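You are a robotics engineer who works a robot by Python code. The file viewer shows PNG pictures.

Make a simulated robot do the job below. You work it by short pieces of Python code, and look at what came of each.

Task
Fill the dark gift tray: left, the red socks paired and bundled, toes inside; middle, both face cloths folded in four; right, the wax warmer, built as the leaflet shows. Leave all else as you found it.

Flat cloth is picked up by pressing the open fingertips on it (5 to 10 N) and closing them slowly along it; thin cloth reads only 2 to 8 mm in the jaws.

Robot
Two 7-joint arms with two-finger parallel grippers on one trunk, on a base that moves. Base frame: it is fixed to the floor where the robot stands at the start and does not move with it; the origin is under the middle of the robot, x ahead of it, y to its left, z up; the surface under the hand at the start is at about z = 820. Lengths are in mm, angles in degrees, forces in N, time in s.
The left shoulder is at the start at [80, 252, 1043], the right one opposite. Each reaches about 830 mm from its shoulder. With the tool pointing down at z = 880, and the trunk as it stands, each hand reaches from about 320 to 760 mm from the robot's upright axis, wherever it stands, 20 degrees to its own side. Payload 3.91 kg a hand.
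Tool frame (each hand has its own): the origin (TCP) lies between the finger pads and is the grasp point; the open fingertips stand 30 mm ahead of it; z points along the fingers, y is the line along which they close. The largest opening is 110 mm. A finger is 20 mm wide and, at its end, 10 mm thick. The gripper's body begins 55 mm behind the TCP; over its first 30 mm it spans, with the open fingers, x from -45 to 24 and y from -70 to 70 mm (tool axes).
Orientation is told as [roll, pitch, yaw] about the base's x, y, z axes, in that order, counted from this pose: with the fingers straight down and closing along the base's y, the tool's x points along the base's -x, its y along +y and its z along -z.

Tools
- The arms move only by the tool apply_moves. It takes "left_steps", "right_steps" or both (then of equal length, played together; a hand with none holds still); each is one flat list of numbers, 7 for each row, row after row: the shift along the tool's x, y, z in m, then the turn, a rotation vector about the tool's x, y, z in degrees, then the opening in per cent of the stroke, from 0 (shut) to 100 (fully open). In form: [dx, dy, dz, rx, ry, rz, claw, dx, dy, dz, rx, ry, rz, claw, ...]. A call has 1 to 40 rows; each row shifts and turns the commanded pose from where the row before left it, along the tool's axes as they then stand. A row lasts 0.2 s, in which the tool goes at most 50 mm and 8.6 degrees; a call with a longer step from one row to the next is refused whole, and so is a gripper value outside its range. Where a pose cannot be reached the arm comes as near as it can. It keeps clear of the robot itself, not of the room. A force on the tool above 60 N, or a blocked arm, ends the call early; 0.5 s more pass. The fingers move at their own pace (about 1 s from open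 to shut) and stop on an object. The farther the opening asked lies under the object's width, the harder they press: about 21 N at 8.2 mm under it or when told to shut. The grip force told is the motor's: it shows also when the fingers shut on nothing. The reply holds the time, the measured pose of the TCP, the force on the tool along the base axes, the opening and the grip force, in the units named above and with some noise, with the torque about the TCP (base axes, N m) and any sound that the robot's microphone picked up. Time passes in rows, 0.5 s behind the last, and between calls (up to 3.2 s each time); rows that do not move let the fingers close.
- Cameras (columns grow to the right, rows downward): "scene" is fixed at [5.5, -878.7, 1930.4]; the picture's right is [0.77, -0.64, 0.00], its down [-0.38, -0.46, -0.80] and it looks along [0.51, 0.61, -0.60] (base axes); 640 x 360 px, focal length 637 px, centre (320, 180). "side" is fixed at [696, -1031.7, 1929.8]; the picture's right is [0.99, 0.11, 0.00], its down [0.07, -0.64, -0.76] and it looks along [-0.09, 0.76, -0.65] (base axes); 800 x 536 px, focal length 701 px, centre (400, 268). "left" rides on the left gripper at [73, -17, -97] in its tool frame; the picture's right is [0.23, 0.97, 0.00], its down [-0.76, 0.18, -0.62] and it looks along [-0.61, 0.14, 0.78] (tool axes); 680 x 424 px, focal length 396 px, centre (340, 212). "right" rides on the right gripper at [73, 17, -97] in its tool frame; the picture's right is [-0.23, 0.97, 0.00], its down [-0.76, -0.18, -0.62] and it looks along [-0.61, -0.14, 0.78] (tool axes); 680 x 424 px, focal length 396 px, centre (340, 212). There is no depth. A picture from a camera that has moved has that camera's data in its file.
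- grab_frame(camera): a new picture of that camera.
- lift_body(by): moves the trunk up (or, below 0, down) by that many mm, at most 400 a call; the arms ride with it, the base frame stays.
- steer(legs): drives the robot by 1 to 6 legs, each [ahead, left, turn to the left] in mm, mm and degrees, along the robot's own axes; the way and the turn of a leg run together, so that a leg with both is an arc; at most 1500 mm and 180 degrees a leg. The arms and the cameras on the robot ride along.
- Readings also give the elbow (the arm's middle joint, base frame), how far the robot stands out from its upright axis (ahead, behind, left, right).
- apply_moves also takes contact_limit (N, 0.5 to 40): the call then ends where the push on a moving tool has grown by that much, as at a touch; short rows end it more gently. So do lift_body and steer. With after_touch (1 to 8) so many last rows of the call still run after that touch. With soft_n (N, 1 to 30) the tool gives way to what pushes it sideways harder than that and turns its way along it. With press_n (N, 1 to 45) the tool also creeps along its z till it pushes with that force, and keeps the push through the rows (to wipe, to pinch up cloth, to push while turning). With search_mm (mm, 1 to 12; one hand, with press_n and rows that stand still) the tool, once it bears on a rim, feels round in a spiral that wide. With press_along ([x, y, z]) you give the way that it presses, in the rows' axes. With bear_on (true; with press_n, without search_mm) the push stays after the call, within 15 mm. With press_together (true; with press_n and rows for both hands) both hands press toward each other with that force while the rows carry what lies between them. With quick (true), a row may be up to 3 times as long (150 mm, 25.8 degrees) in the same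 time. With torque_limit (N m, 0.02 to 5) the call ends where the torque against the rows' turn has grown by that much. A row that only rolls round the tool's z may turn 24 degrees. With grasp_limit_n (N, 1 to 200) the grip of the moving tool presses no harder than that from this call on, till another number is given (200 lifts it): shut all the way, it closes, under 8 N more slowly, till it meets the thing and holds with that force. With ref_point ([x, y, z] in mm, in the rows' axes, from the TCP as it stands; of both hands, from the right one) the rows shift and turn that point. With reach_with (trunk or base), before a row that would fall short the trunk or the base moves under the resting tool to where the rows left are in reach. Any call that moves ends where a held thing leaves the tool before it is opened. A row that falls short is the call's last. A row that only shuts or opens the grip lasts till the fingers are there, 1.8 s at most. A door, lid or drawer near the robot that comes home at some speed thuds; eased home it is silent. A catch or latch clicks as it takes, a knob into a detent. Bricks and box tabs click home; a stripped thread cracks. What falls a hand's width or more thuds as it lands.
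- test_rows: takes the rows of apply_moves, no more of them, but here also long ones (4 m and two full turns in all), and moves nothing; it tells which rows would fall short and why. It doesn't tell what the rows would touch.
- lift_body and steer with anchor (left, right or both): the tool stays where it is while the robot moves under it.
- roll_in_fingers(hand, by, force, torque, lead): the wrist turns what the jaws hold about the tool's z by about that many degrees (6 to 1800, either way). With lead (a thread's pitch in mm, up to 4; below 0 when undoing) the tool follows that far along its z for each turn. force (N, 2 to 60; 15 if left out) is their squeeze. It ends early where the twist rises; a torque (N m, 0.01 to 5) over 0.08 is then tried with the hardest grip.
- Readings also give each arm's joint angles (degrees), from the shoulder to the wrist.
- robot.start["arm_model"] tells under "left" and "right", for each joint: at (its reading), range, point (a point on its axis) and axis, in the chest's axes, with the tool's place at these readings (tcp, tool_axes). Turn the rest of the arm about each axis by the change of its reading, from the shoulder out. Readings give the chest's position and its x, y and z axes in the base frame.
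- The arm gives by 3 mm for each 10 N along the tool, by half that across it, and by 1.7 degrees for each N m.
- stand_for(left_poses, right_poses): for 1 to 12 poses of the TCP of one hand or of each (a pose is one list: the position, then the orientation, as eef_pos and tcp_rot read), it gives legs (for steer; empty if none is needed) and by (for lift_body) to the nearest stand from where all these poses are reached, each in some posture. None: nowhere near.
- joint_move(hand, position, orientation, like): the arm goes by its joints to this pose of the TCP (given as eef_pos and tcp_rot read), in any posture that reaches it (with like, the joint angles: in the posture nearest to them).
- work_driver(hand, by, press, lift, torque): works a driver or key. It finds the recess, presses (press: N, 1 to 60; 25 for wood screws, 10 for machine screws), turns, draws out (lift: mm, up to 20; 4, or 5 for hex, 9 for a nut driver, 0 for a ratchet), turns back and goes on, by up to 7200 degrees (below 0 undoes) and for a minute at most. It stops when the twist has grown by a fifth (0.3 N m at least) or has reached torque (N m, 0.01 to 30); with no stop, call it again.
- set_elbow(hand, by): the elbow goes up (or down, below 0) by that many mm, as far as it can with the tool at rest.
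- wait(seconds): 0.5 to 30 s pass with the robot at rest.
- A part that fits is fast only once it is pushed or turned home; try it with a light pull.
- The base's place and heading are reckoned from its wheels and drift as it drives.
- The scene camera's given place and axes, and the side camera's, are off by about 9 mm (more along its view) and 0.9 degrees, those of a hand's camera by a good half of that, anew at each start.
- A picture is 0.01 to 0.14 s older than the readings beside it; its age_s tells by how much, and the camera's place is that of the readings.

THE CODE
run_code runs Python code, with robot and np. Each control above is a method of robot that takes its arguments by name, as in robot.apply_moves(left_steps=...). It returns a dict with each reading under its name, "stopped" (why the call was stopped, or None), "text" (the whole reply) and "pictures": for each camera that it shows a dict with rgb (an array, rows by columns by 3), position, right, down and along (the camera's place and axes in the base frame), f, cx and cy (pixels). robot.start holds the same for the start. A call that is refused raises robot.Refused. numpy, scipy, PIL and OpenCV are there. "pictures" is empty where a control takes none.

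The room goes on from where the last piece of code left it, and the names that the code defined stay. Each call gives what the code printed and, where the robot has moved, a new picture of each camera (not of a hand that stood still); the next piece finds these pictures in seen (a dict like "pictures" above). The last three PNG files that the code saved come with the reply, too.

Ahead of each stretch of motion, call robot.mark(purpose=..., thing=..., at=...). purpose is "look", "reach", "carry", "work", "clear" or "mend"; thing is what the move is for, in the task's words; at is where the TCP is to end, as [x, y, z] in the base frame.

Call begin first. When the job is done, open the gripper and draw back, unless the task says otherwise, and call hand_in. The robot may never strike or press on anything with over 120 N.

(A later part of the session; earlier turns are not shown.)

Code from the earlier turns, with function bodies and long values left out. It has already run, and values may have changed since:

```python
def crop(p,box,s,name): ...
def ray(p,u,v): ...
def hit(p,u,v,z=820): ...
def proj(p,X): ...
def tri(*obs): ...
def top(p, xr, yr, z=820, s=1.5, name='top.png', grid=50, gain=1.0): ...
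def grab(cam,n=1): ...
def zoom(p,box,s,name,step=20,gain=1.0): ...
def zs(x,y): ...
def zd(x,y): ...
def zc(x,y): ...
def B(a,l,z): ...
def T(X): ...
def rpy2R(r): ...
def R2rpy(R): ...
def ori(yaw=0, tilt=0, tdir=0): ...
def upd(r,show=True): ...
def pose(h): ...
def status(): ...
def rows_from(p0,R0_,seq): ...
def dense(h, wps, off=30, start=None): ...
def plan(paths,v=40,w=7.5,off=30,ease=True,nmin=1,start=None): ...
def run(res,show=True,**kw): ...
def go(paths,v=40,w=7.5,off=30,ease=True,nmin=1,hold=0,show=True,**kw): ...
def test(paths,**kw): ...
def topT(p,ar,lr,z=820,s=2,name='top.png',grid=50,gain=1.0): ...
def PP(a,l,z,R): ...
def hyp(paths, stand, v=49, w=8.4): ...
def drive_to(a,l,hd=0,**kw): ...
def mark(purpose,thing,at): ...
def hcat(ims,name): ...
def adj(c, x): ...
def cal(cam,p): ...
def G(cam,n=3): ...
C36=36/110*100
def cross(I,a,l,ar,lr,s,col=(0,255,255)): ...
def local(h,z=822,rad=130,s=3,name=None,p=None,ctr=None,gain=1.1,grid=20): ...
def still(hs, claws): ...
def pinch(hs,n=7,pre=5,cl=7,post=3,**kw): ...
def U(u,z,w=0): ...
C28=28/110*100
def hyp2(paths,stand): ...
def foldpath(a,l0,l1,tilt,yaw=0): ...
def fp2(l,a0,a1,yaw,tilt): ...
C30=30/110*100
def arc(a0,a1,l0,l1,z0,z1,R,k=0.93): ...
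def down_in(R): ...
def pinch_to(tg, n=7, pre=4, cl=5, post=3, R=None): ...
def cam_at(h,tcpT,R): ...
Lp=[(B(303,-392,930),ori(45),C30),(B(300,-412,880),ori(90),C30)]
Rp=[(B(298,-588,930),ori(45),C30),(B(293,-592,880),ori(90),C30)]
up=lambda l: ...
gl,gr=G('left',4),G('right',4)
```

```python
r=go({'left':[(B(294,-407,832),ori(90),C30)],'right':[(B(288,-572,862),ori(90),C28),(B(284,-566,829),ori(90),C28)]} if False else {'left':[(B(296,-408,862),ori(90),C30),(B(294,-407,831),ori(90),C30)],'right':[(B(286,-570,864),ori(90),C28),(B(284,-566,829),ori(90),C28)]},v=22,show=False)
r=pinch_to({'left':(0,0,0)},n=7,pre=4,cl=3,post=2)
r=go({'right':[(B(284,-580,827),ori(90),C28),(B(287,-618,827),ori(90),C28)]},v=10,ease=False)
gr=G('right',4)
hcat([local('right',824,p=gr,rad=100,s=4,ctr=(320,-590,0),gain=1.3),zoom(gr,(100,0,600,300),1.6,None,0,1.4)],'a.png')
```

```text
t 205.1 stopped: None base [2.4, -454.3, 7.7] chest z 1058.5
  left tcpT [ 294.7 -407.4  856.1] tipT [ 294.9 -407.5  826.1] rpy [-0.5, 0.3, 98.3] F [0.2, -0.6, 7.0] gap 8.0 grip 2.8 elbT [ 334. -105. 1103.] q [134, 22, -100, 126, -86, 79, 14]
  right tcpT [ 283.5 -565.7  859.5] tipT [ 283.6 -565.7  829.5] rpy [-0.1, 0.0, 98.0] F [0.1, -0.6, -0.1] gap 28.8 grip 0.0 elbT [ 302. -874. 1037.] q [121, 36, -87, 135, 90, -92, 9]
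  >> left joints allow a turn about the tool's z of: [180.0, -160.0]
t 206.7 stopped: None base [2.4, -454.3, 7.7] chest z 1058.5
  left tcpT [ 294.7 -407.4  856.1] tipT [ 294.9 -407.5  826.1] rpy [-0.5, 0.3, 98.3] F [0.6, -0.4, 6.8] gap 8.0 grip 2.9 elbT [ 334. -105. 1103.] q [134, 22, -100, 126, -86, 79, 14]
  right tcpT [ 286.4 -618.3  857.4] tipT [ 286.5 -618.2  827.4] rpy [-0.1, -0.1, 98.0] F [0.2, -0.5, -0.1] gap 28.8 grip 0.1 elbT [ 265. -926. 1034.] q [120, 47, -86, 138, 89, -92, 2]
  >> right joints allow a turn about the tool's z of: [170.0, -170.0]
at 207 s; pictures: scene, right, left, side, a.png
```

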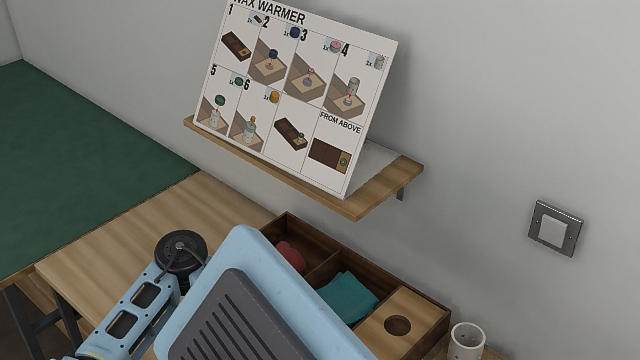

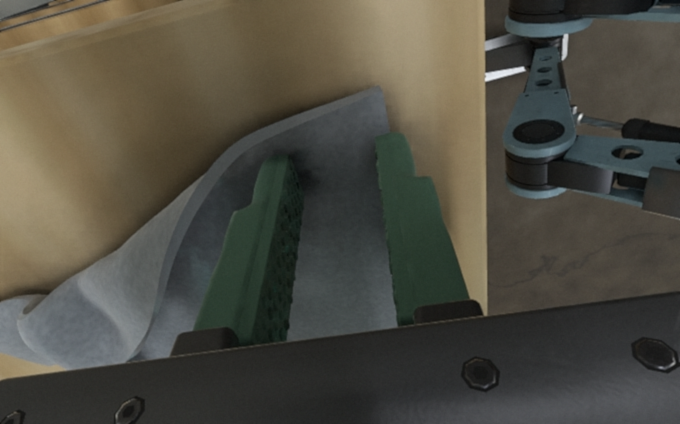

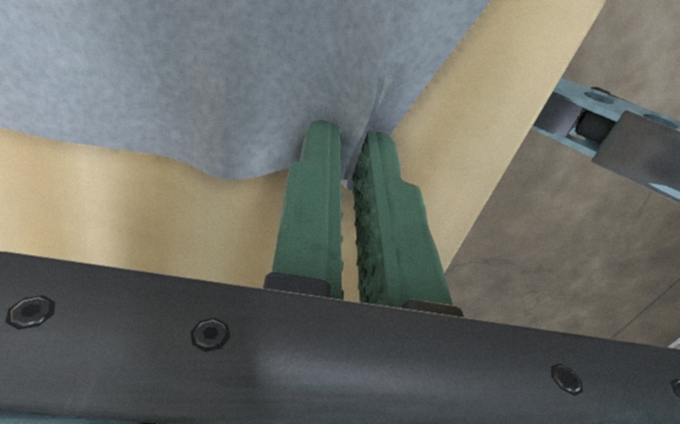

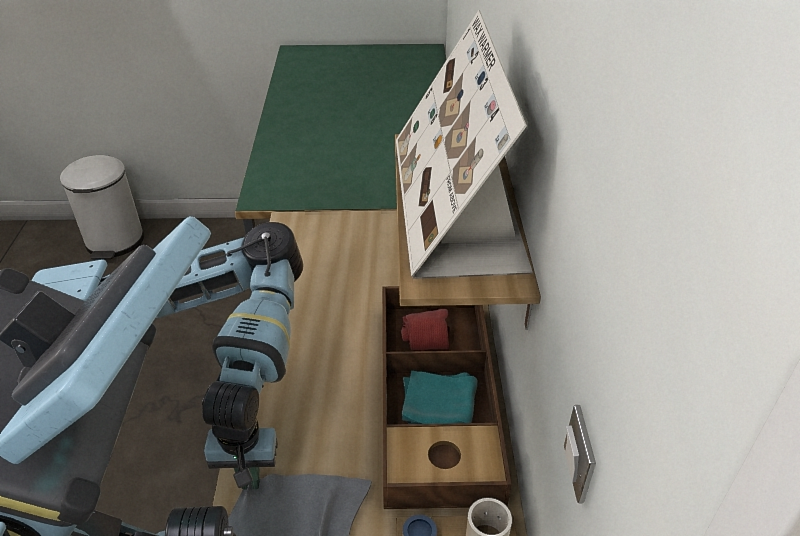

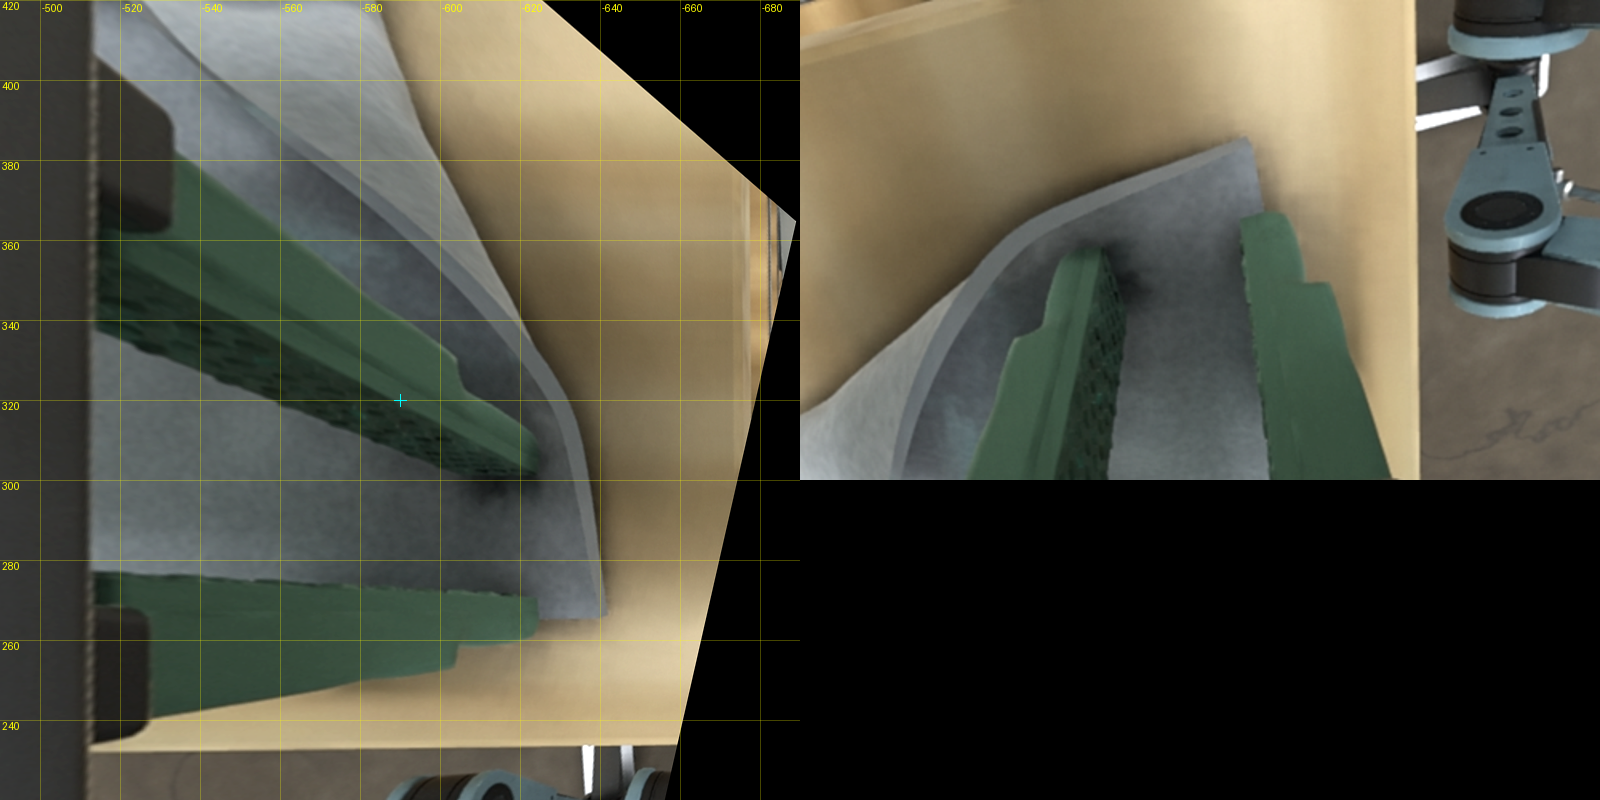

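```python
r=go({'right':[(B(290,-619,826.5),ori(90),C30)]},v=10,ease=False,show=False)
r=pinch_to({'right':(0,0,0)},n=7,pre=3,cl=3,post=2)
hcat([zoom(G('left',3),(220,40,480,260),3,None,0,1.3),zoom(G('right',3),(220,40,480,260),3,None,0,1.4)],'a.png')
```

```text
t 209.8 stopped: None base [2.4, -454.4, 7.7] chest z 1058.5
  left tcpT [ 294.6 -407.4  856.2] tipT [ 294.9 -407.5  826.2] rpy [-0.6, 0.3, 98.3] F [0.5, -0.3, 7.1] gap 8.0 grip 2.5 elbT [ 334. -105. 1103.] q [134, 22, -100, 126, -86, 79, 14]
  right tcpT [ 291.4 -619.1  853.2] tipT [ 291.4 -619.1  823.2] rpy [0.0, 0.1, 97.8] F [1.5, -1.5, 6.4] gap 4.2 grip 21.0 elbT [ 265. -926. 1032.] q [119, 47, -87, 138, 88, -92, 1]
  >> right joints allow a turn about the tool's z of: [170.0, -170.0]
at 210 s; pictures: scene, right, side, a.png
```

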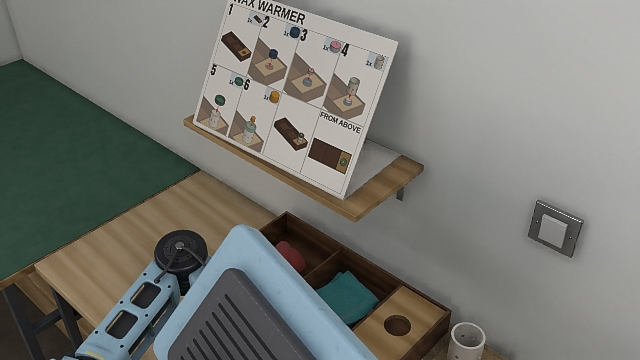

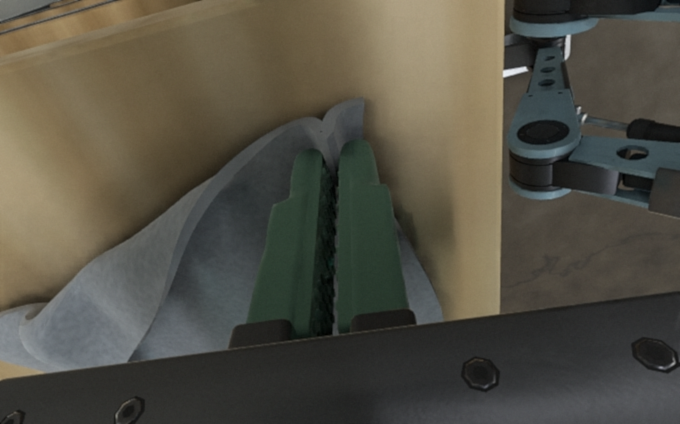

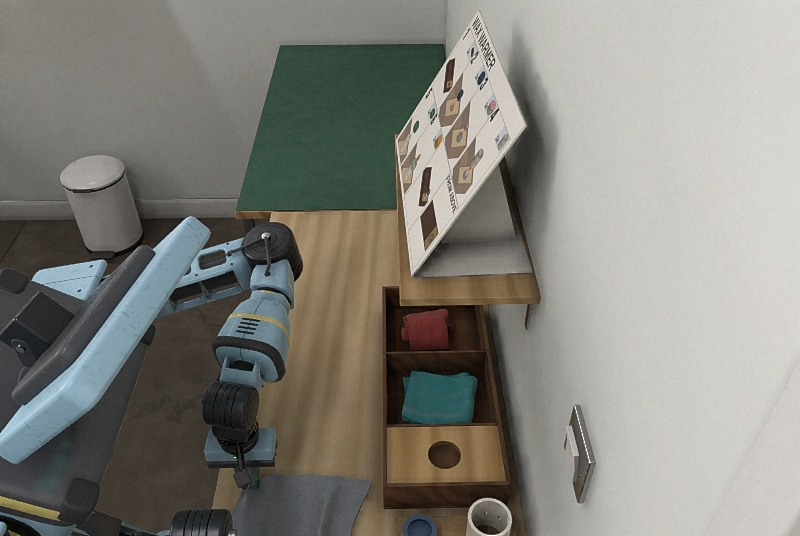

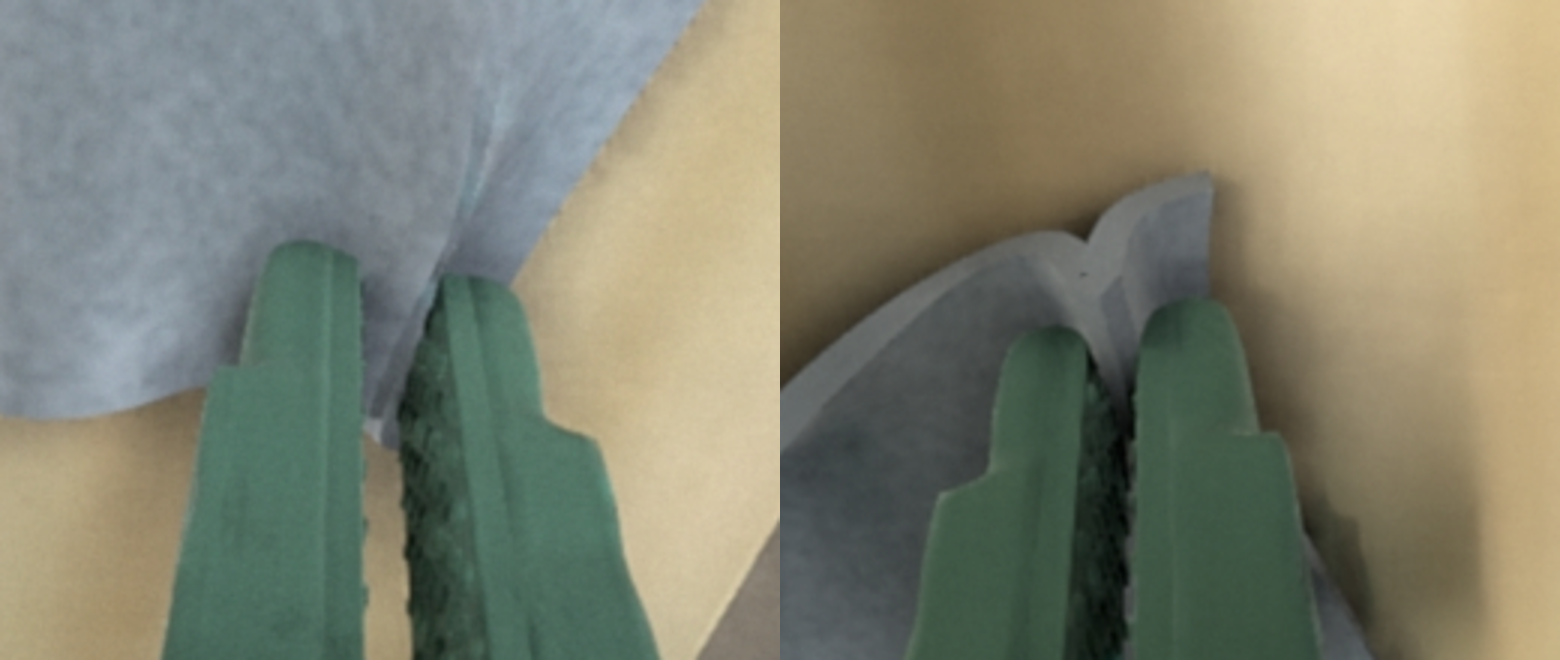

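```python
r=run(still(['left'],{'left':[0,0]}))
```

```text
t 210.3 stopped: None base [2.4, -454.3, 7.7] chest z 1058.5
  left tcpT [ 294.6 -407.4  856.2] tipT [ 294.9 -407.5  826.2] rpy [-0.6, 0.3, 98.3] F [0.4, -0.5, 7.1] gap 8.0 grip 2.7 elbT [ 334. -105. 1103.] q [134, 22, -100, 126, -86, 79, 14]
  right tcpT [ 291.4 -619.1  853.2] tipT [ 291.3 -619.2  823.2] rpy [0.1, 0.2, 97.8] F [1.3, -1.3, 6.7] gap 4.2 grip 21.0 elbT [ 265. -926. 1032.] q [119, 47, -87, 138, 88, -92, 1]
  >> left joints allow a turn about the tool's z of: [180.0, -160.0]
at 210 s; pictures: scene, side
```

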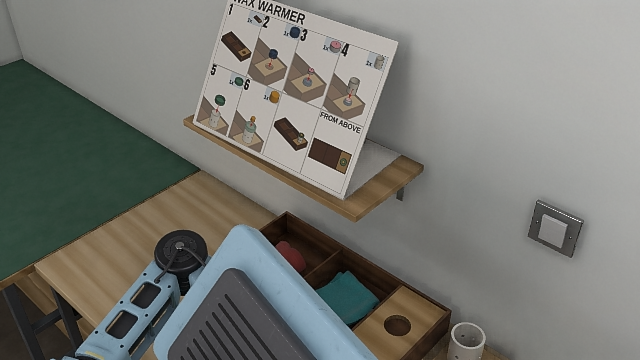

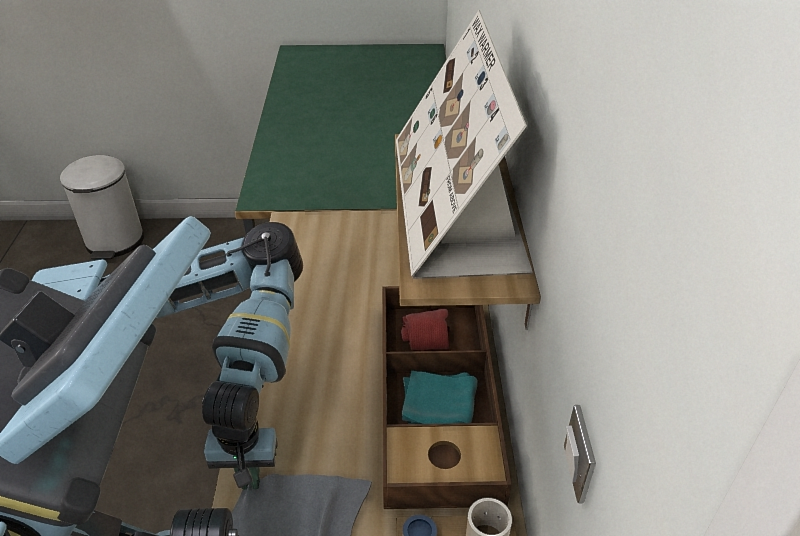

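```python
r=run(still(['left'],{'left':[0]*5}),press_n=2)
zoom(G('left',3),(220,40,480,260),3,'a.png',0,1.3)
```

```text
t 211.6 stopped: None base [2.4, -454.3, 7.7] chest z 1058.5
  left tcpT [ 294.3 -407.3  856.9] tipT [ 294.4 -407.3  826.9] rpy [-0.2, -0.1, 98.4] F [0.2, 0.2, 2.2] gap 4.5 grip 20.0 elbT [ 333. -107. 1104.] q [134, 21, -100, 126, -85, 79, 14]
  right tcpT [ 291.4 -619.1  853.2] tipT [ 291.3 -619.2  823.2] rpy [0.1, 0.2, 97.8] F [1.0, -1.7, 6.8] gap 4.2 grip 20.6 elbT [ 265. -926. 1032.] q [119, 47, -87, 138, 88, -92, 1]
  >> left joints allow a turn about the tool's z of: [180.0, -160.0]
at 212 s; pictures: scene, left, side, a.png
```

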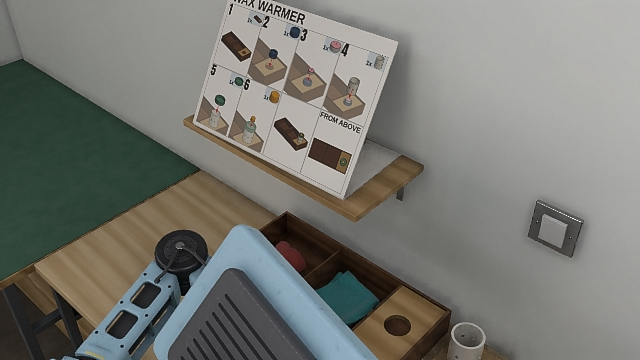

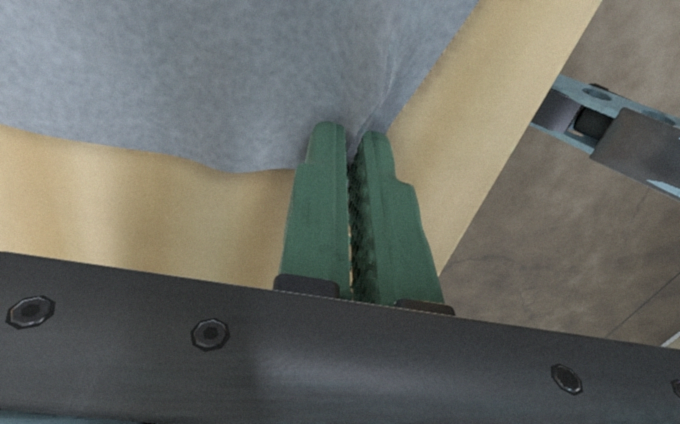

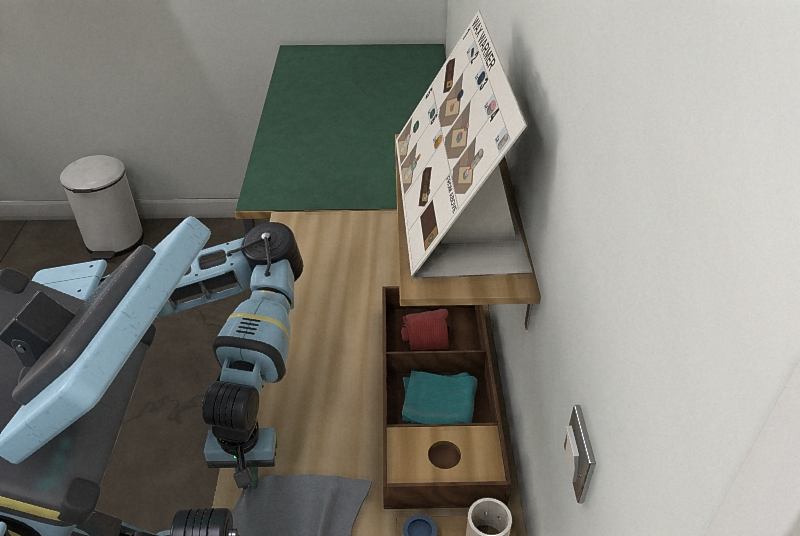

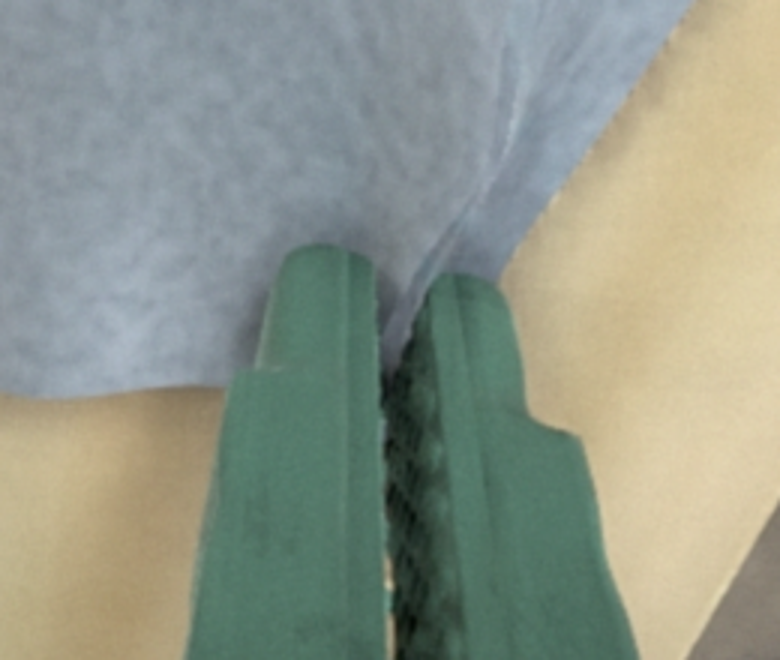

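```python
mark('work','face cloths',B(365,-365,1105))
def two(seq,lL=0,lR=0,dzR=-3,daR=-3):
    return {'left':[(B(a,l+102.5,z),ori(90),0) for a,l,z in seq],'right':[(B(a+daR,l-102.5,z+dzR),ori(90),0) for a,l,z in seq]}
r=go(two([(302,-512,865),(345,-500,960),(372,-478,1040),(365,-468,1078)]),v=25)
hcat([zoom(G('side',4),(200,330,420,536),4,None,0,1.5),zoom(G('right',3),(100,0,600,330),1.6,None,0,1.4)],'a.png')
```

```text
t 214.7 stopped: None base [2.4, -454.3, 7.7] chest z 1057.3
  left tcpT [ 365.5 -364.7 1106.7] tipT [ 365.3 -364.7 1076.7] rpy [0.3, 0.0, 97.9] F [-0.1, -0.3, -0.5] gap 4.5 grip 20.2 elbT [ 288.  -81. 1204.] q [153, 26, -82, 99, -59, 105, -11]
  right tcpT [ 362.2 -570.3 1102.5] tipT [ 362.2 -570.3 1072.5] rpy [0.0, 0.0, 98.2] F [0.2, -0.2, -0.4] gap 4.2 grip 20.8 elbT [ 284. -849. 1184.] q [149, 31, -78, 103, 119, -108, -11]
  >> left joints allow a turn about the tool's z of: [160.0, -190.0]
  >> right joints allow a turn about the tool's z of: [190.0, -160.0]
at 216 s; pictures: scene, right, left, side, a.png
```

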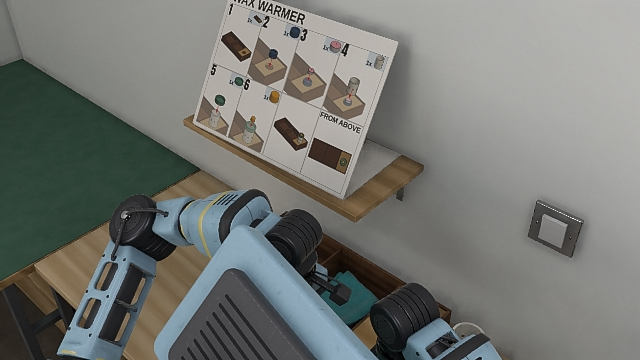

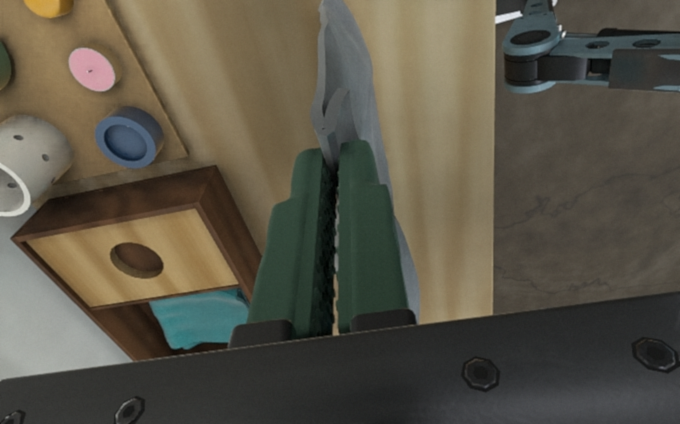

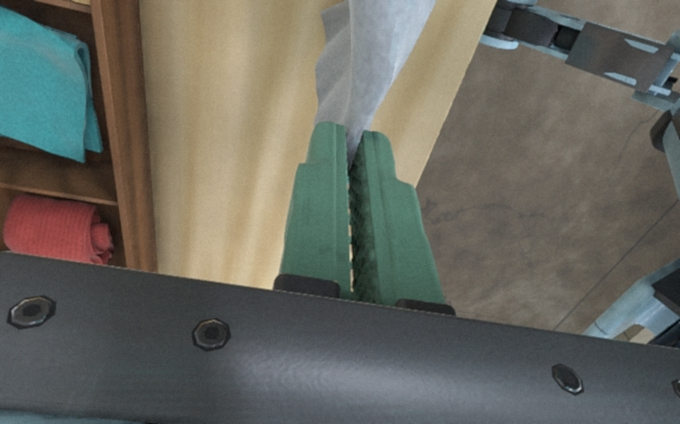

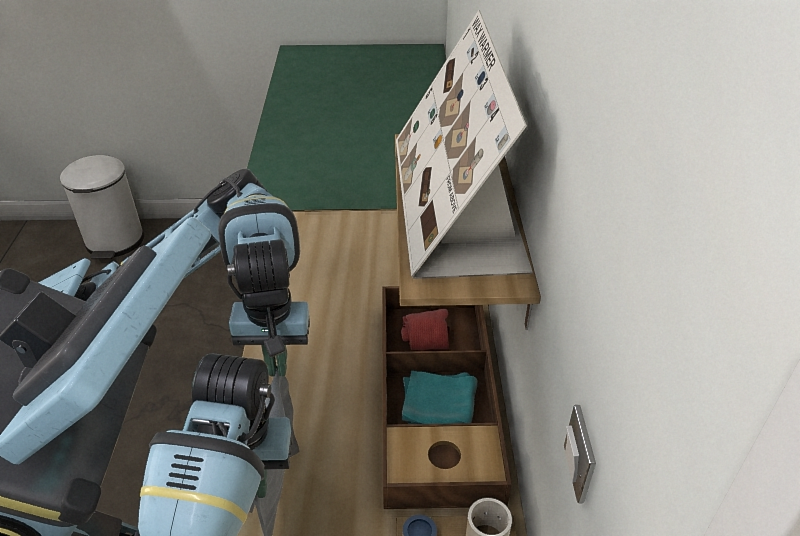

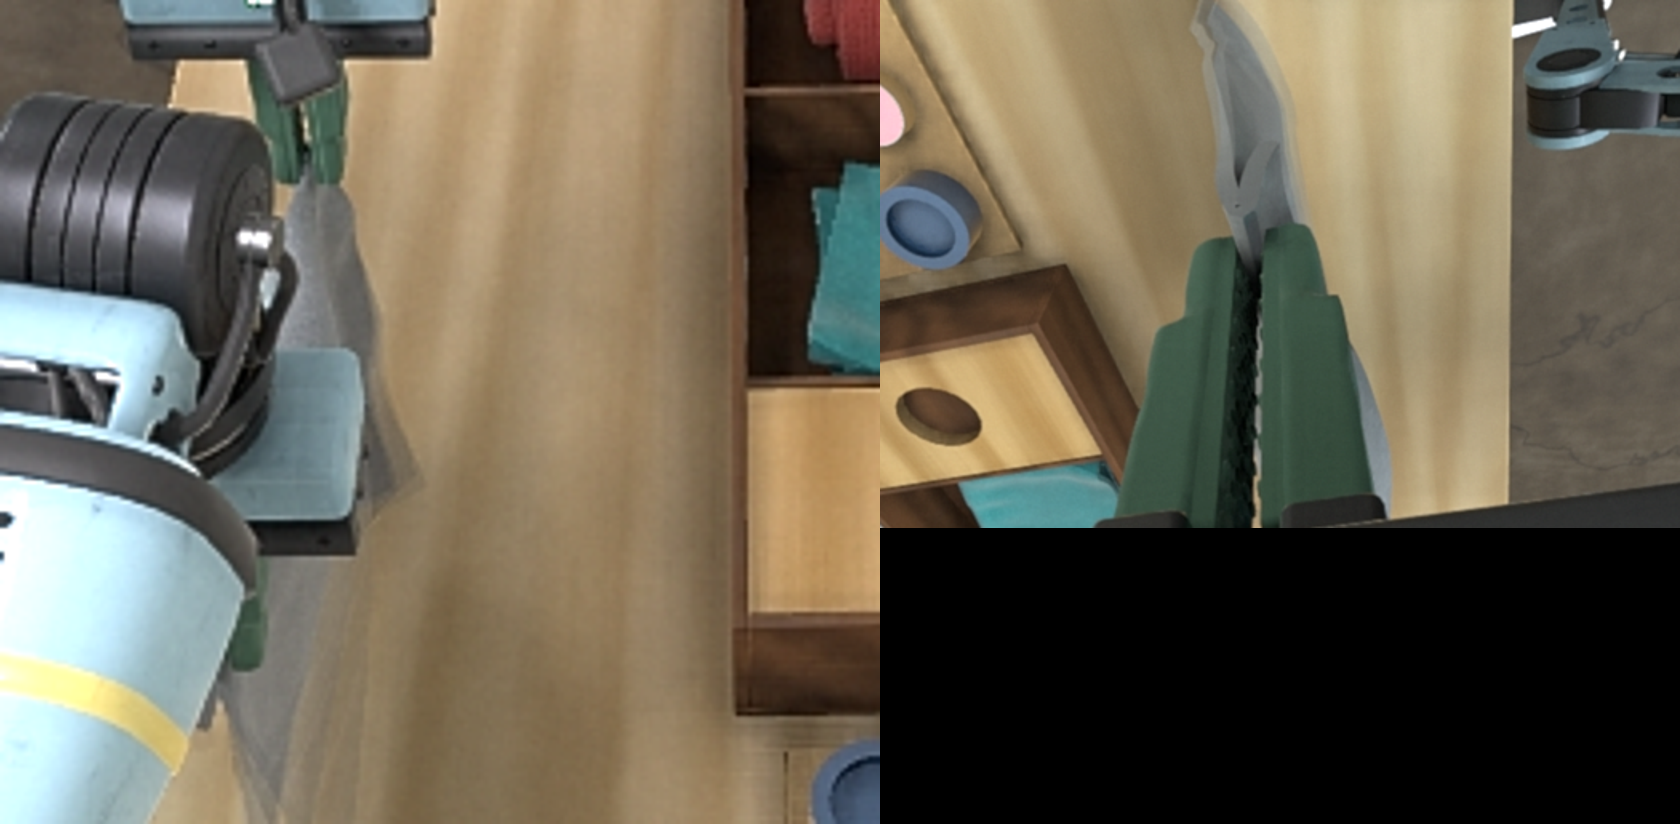

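```python
gparts=G('right',4)
r=go(two([(325,-468,1068),(308,-468,1050),(345,-468,1030),(415,-468,978),(470,-468,922)]),v=18)
gl,gr=G('left',3),G('right',3)
hcat([local('left',827,p=gl,rad=130,s=3,ctr=(400,-400,0)),local('right',824,p=gr,rad=150,s=2.6,ctr=(400,-490,0))],'a.png')
topT(G('side',3),(260,540),(-560,-280),z=824,s=3,name='b.png',gain=1.4)
```

```text
t 222.8 stopped: None base [2.4, -454.3, 7.7] chest z 1057.1
  left tcpT [ 471.  -366.8  951.6] tipT [ 471.2 -366.9  921.6] rpy [-0.3, 0.1, 97.9] F [0.1, 0.2, -0.4] gap 4.5 grip 19.6 elbT [ 325.  -94. 1123.] q [138, 24, -93, 91, -77, 92, -23]
  right tcpT [ 465.6 -570.7  947.9] tipT [ 465.6 -570.7  917.9] rpy [0.1, 0.0, 98.2] F [-0.1, -0.1, 0.1] gap 4.2 grip 21.1 elbT [ 316. -838. 1103.] q [134, 29, -89, 95, 100, -96, -24]
  >> left joints allow a turn about the tool's z of: [150.0, -200.0]
  >> right joints allow a turn about the tool's z of: [200.0, -140.0]
at 223 s; pictures: scene, right, left, side, a.png, b.png
```

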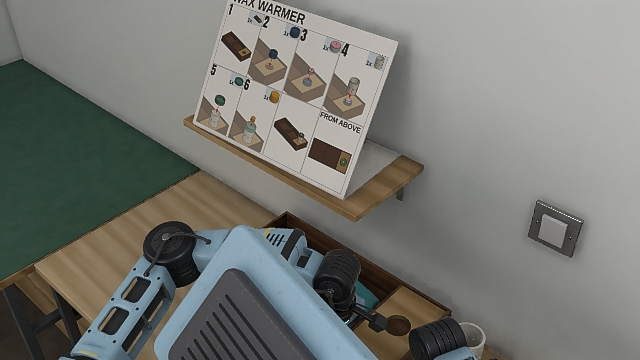

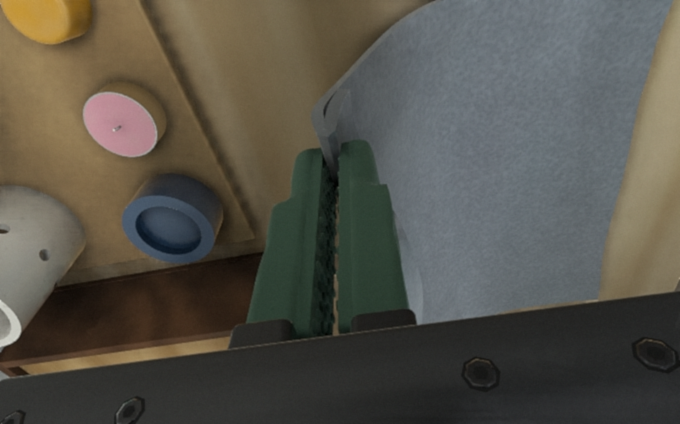

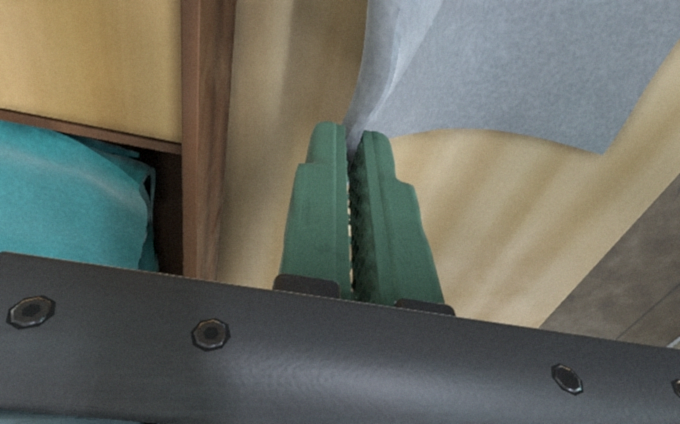

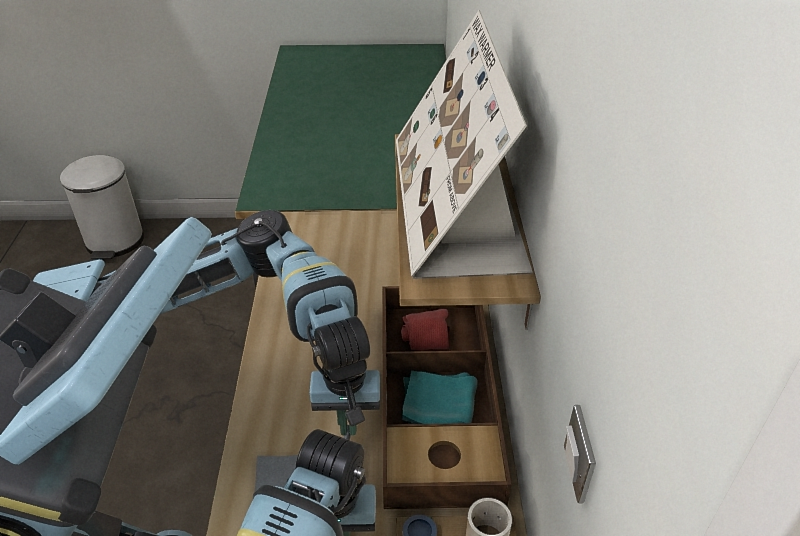

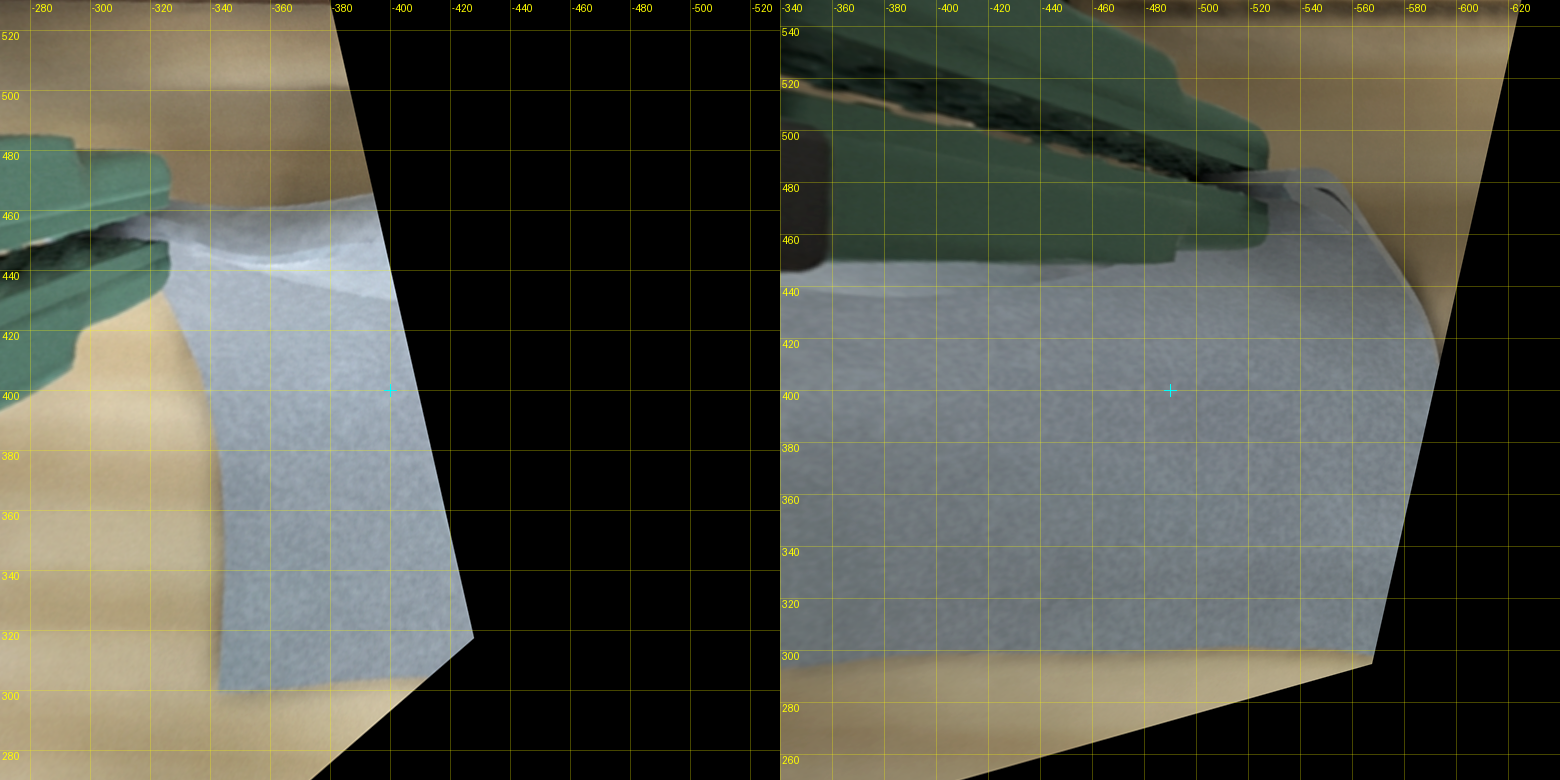

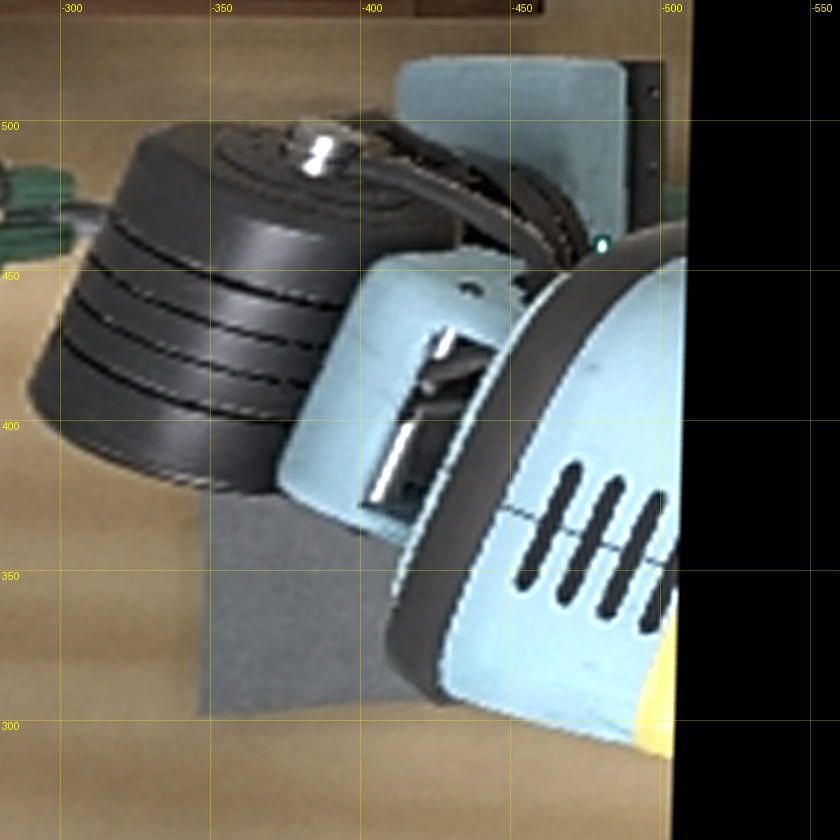

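```python
mark('work','face cloths',B(341,-364,868))
Lp=[(B(a,l,z),ori(90),0) for a,l,z in [(455,-366,905),(410,-365,891),(366,-364,866),(343,-364,838)]]
Rp=[(B(a,l,z),ori(90),0) for a,l,z in [(451,-571,902),(406,-571,888),(362,-571,863),(339,-572,835)]]
r=go({'left':Lp,'right':Rp},v=15)
gl,gr=G('left',3),G('right',3)
hcat([local('left',829,p=gl,rad=100,s=4,ctr=(370,-380,0)),local('right',826,p=gr,rad=100,s=4,ctr=(370,-540,0))],'a.png')
```

```text
t 225.9 stopped: None base [2.4, -454.3, 7.7] chest z 1058.5
  left tcpT [ 342.1 -363.7  869.3] tipT [ 342.  -363.7  839.3] rpy [0.3, 0.1, 97.9] F [0.2, 0.4, -0.7] gap 4.5 grip 19.5 elbT [ 316.  -58. 1092.] q [132, 30, -98, 122, -84, 83, 0]
  right tcpT [ 339.  -571.6  865.8] tipT [ 339.  -571.6  835.8] rpy [0.1, -0.1, 97.6] F [0.6, -0.3, 1.0] gap 4.2 grip 20.9 elbT [ 300. -878. 1066.] q [127, 36, -93, 125, 92, -88, -1]
  >> left joints allow a turn about the tool's z of: [170.0, -170.0]
  >> right joints allow a turn about the tool's z of: [170.0, -170.0]
at 226 s; pictures: scene, right, left, side, a.png
```

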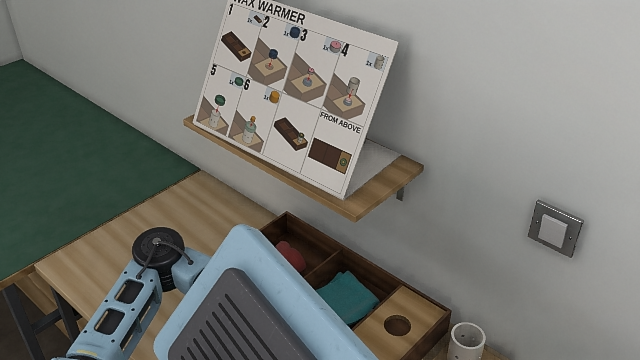

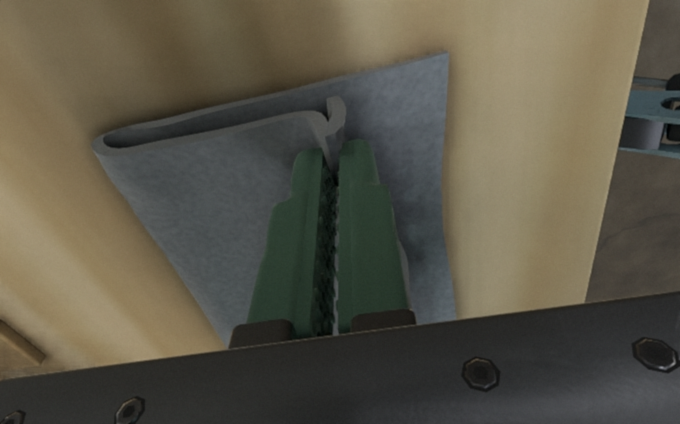

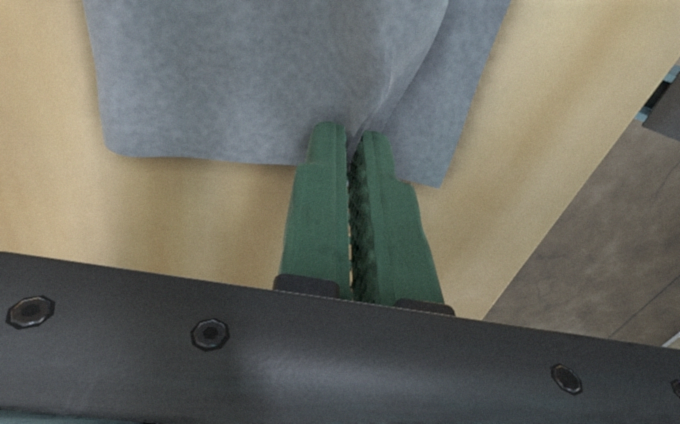

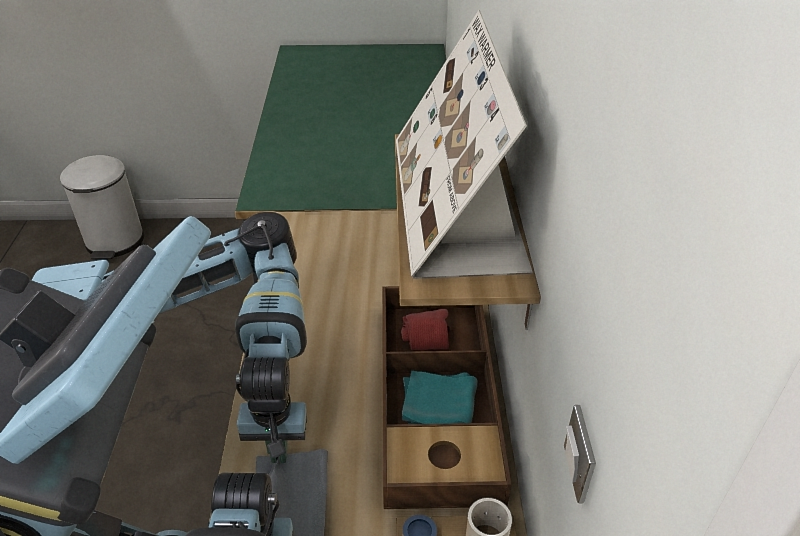

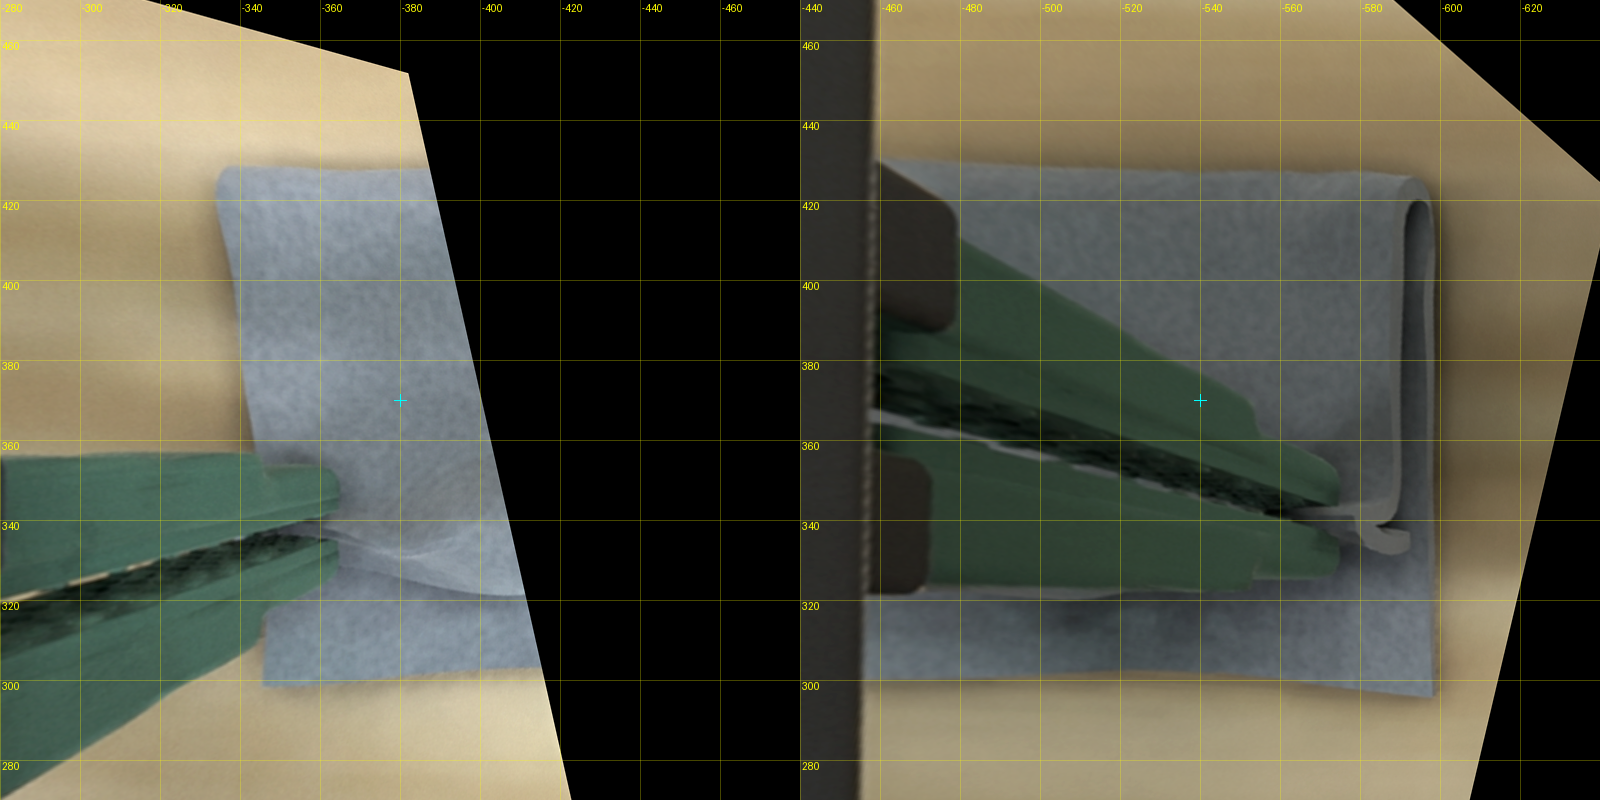

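```python
status()
```

```text
t 225.9 stopped: None base [2.4, -454.3, 7.7] chest z 1058.5
  left tcpT [ 342.1 -363.7  869.3] tipT [ 342.  -363.7  839.3] rpy [0.3, 0.1, 97.9] F [0.2, 0.4, -0.7] gap 4.5 grip 19.5 elbT [ 316.  -58. 1092.] q [132, 30, -98, 122, -84, 83, 0]
  right tcpT [ 339.  -571.6  865.8] tipT [ 339.  -571.6  835.8] rpy [0.1, -0.1, 97.6] F [0.6, -0.3, 1.0] gap 4.2 grip 20.9 elbT [ 300. -878. 1066.] q [127, 36, -93, 125, 92, -88, -1]
  >> left joints allow a turn about the tool's z of: [170.0, -170.0]
  >> right joints allow a turn about the tool's z of: [170.0, -170.0]
at 226 s; pictures: none, as the robot has not moved
```

```python
pl=G('left');pr=G('right');ps=G('side');pc=G('scene')
hcat([zoom(pl,(0,0,680,424),1.3,None,step=0,gain=1.2),zoom(pr,(0,0,680,424),1.3,None,step=0,gain=1.2)],'a.png')
zoom(ps,(0,0,800,536),2,'b.png',step=0)
zoom(pc,(0,0,640,360),2.4,'c.png',step=0)
```

```text
at 226 s; pictures: a.png, b.png, c.png
```

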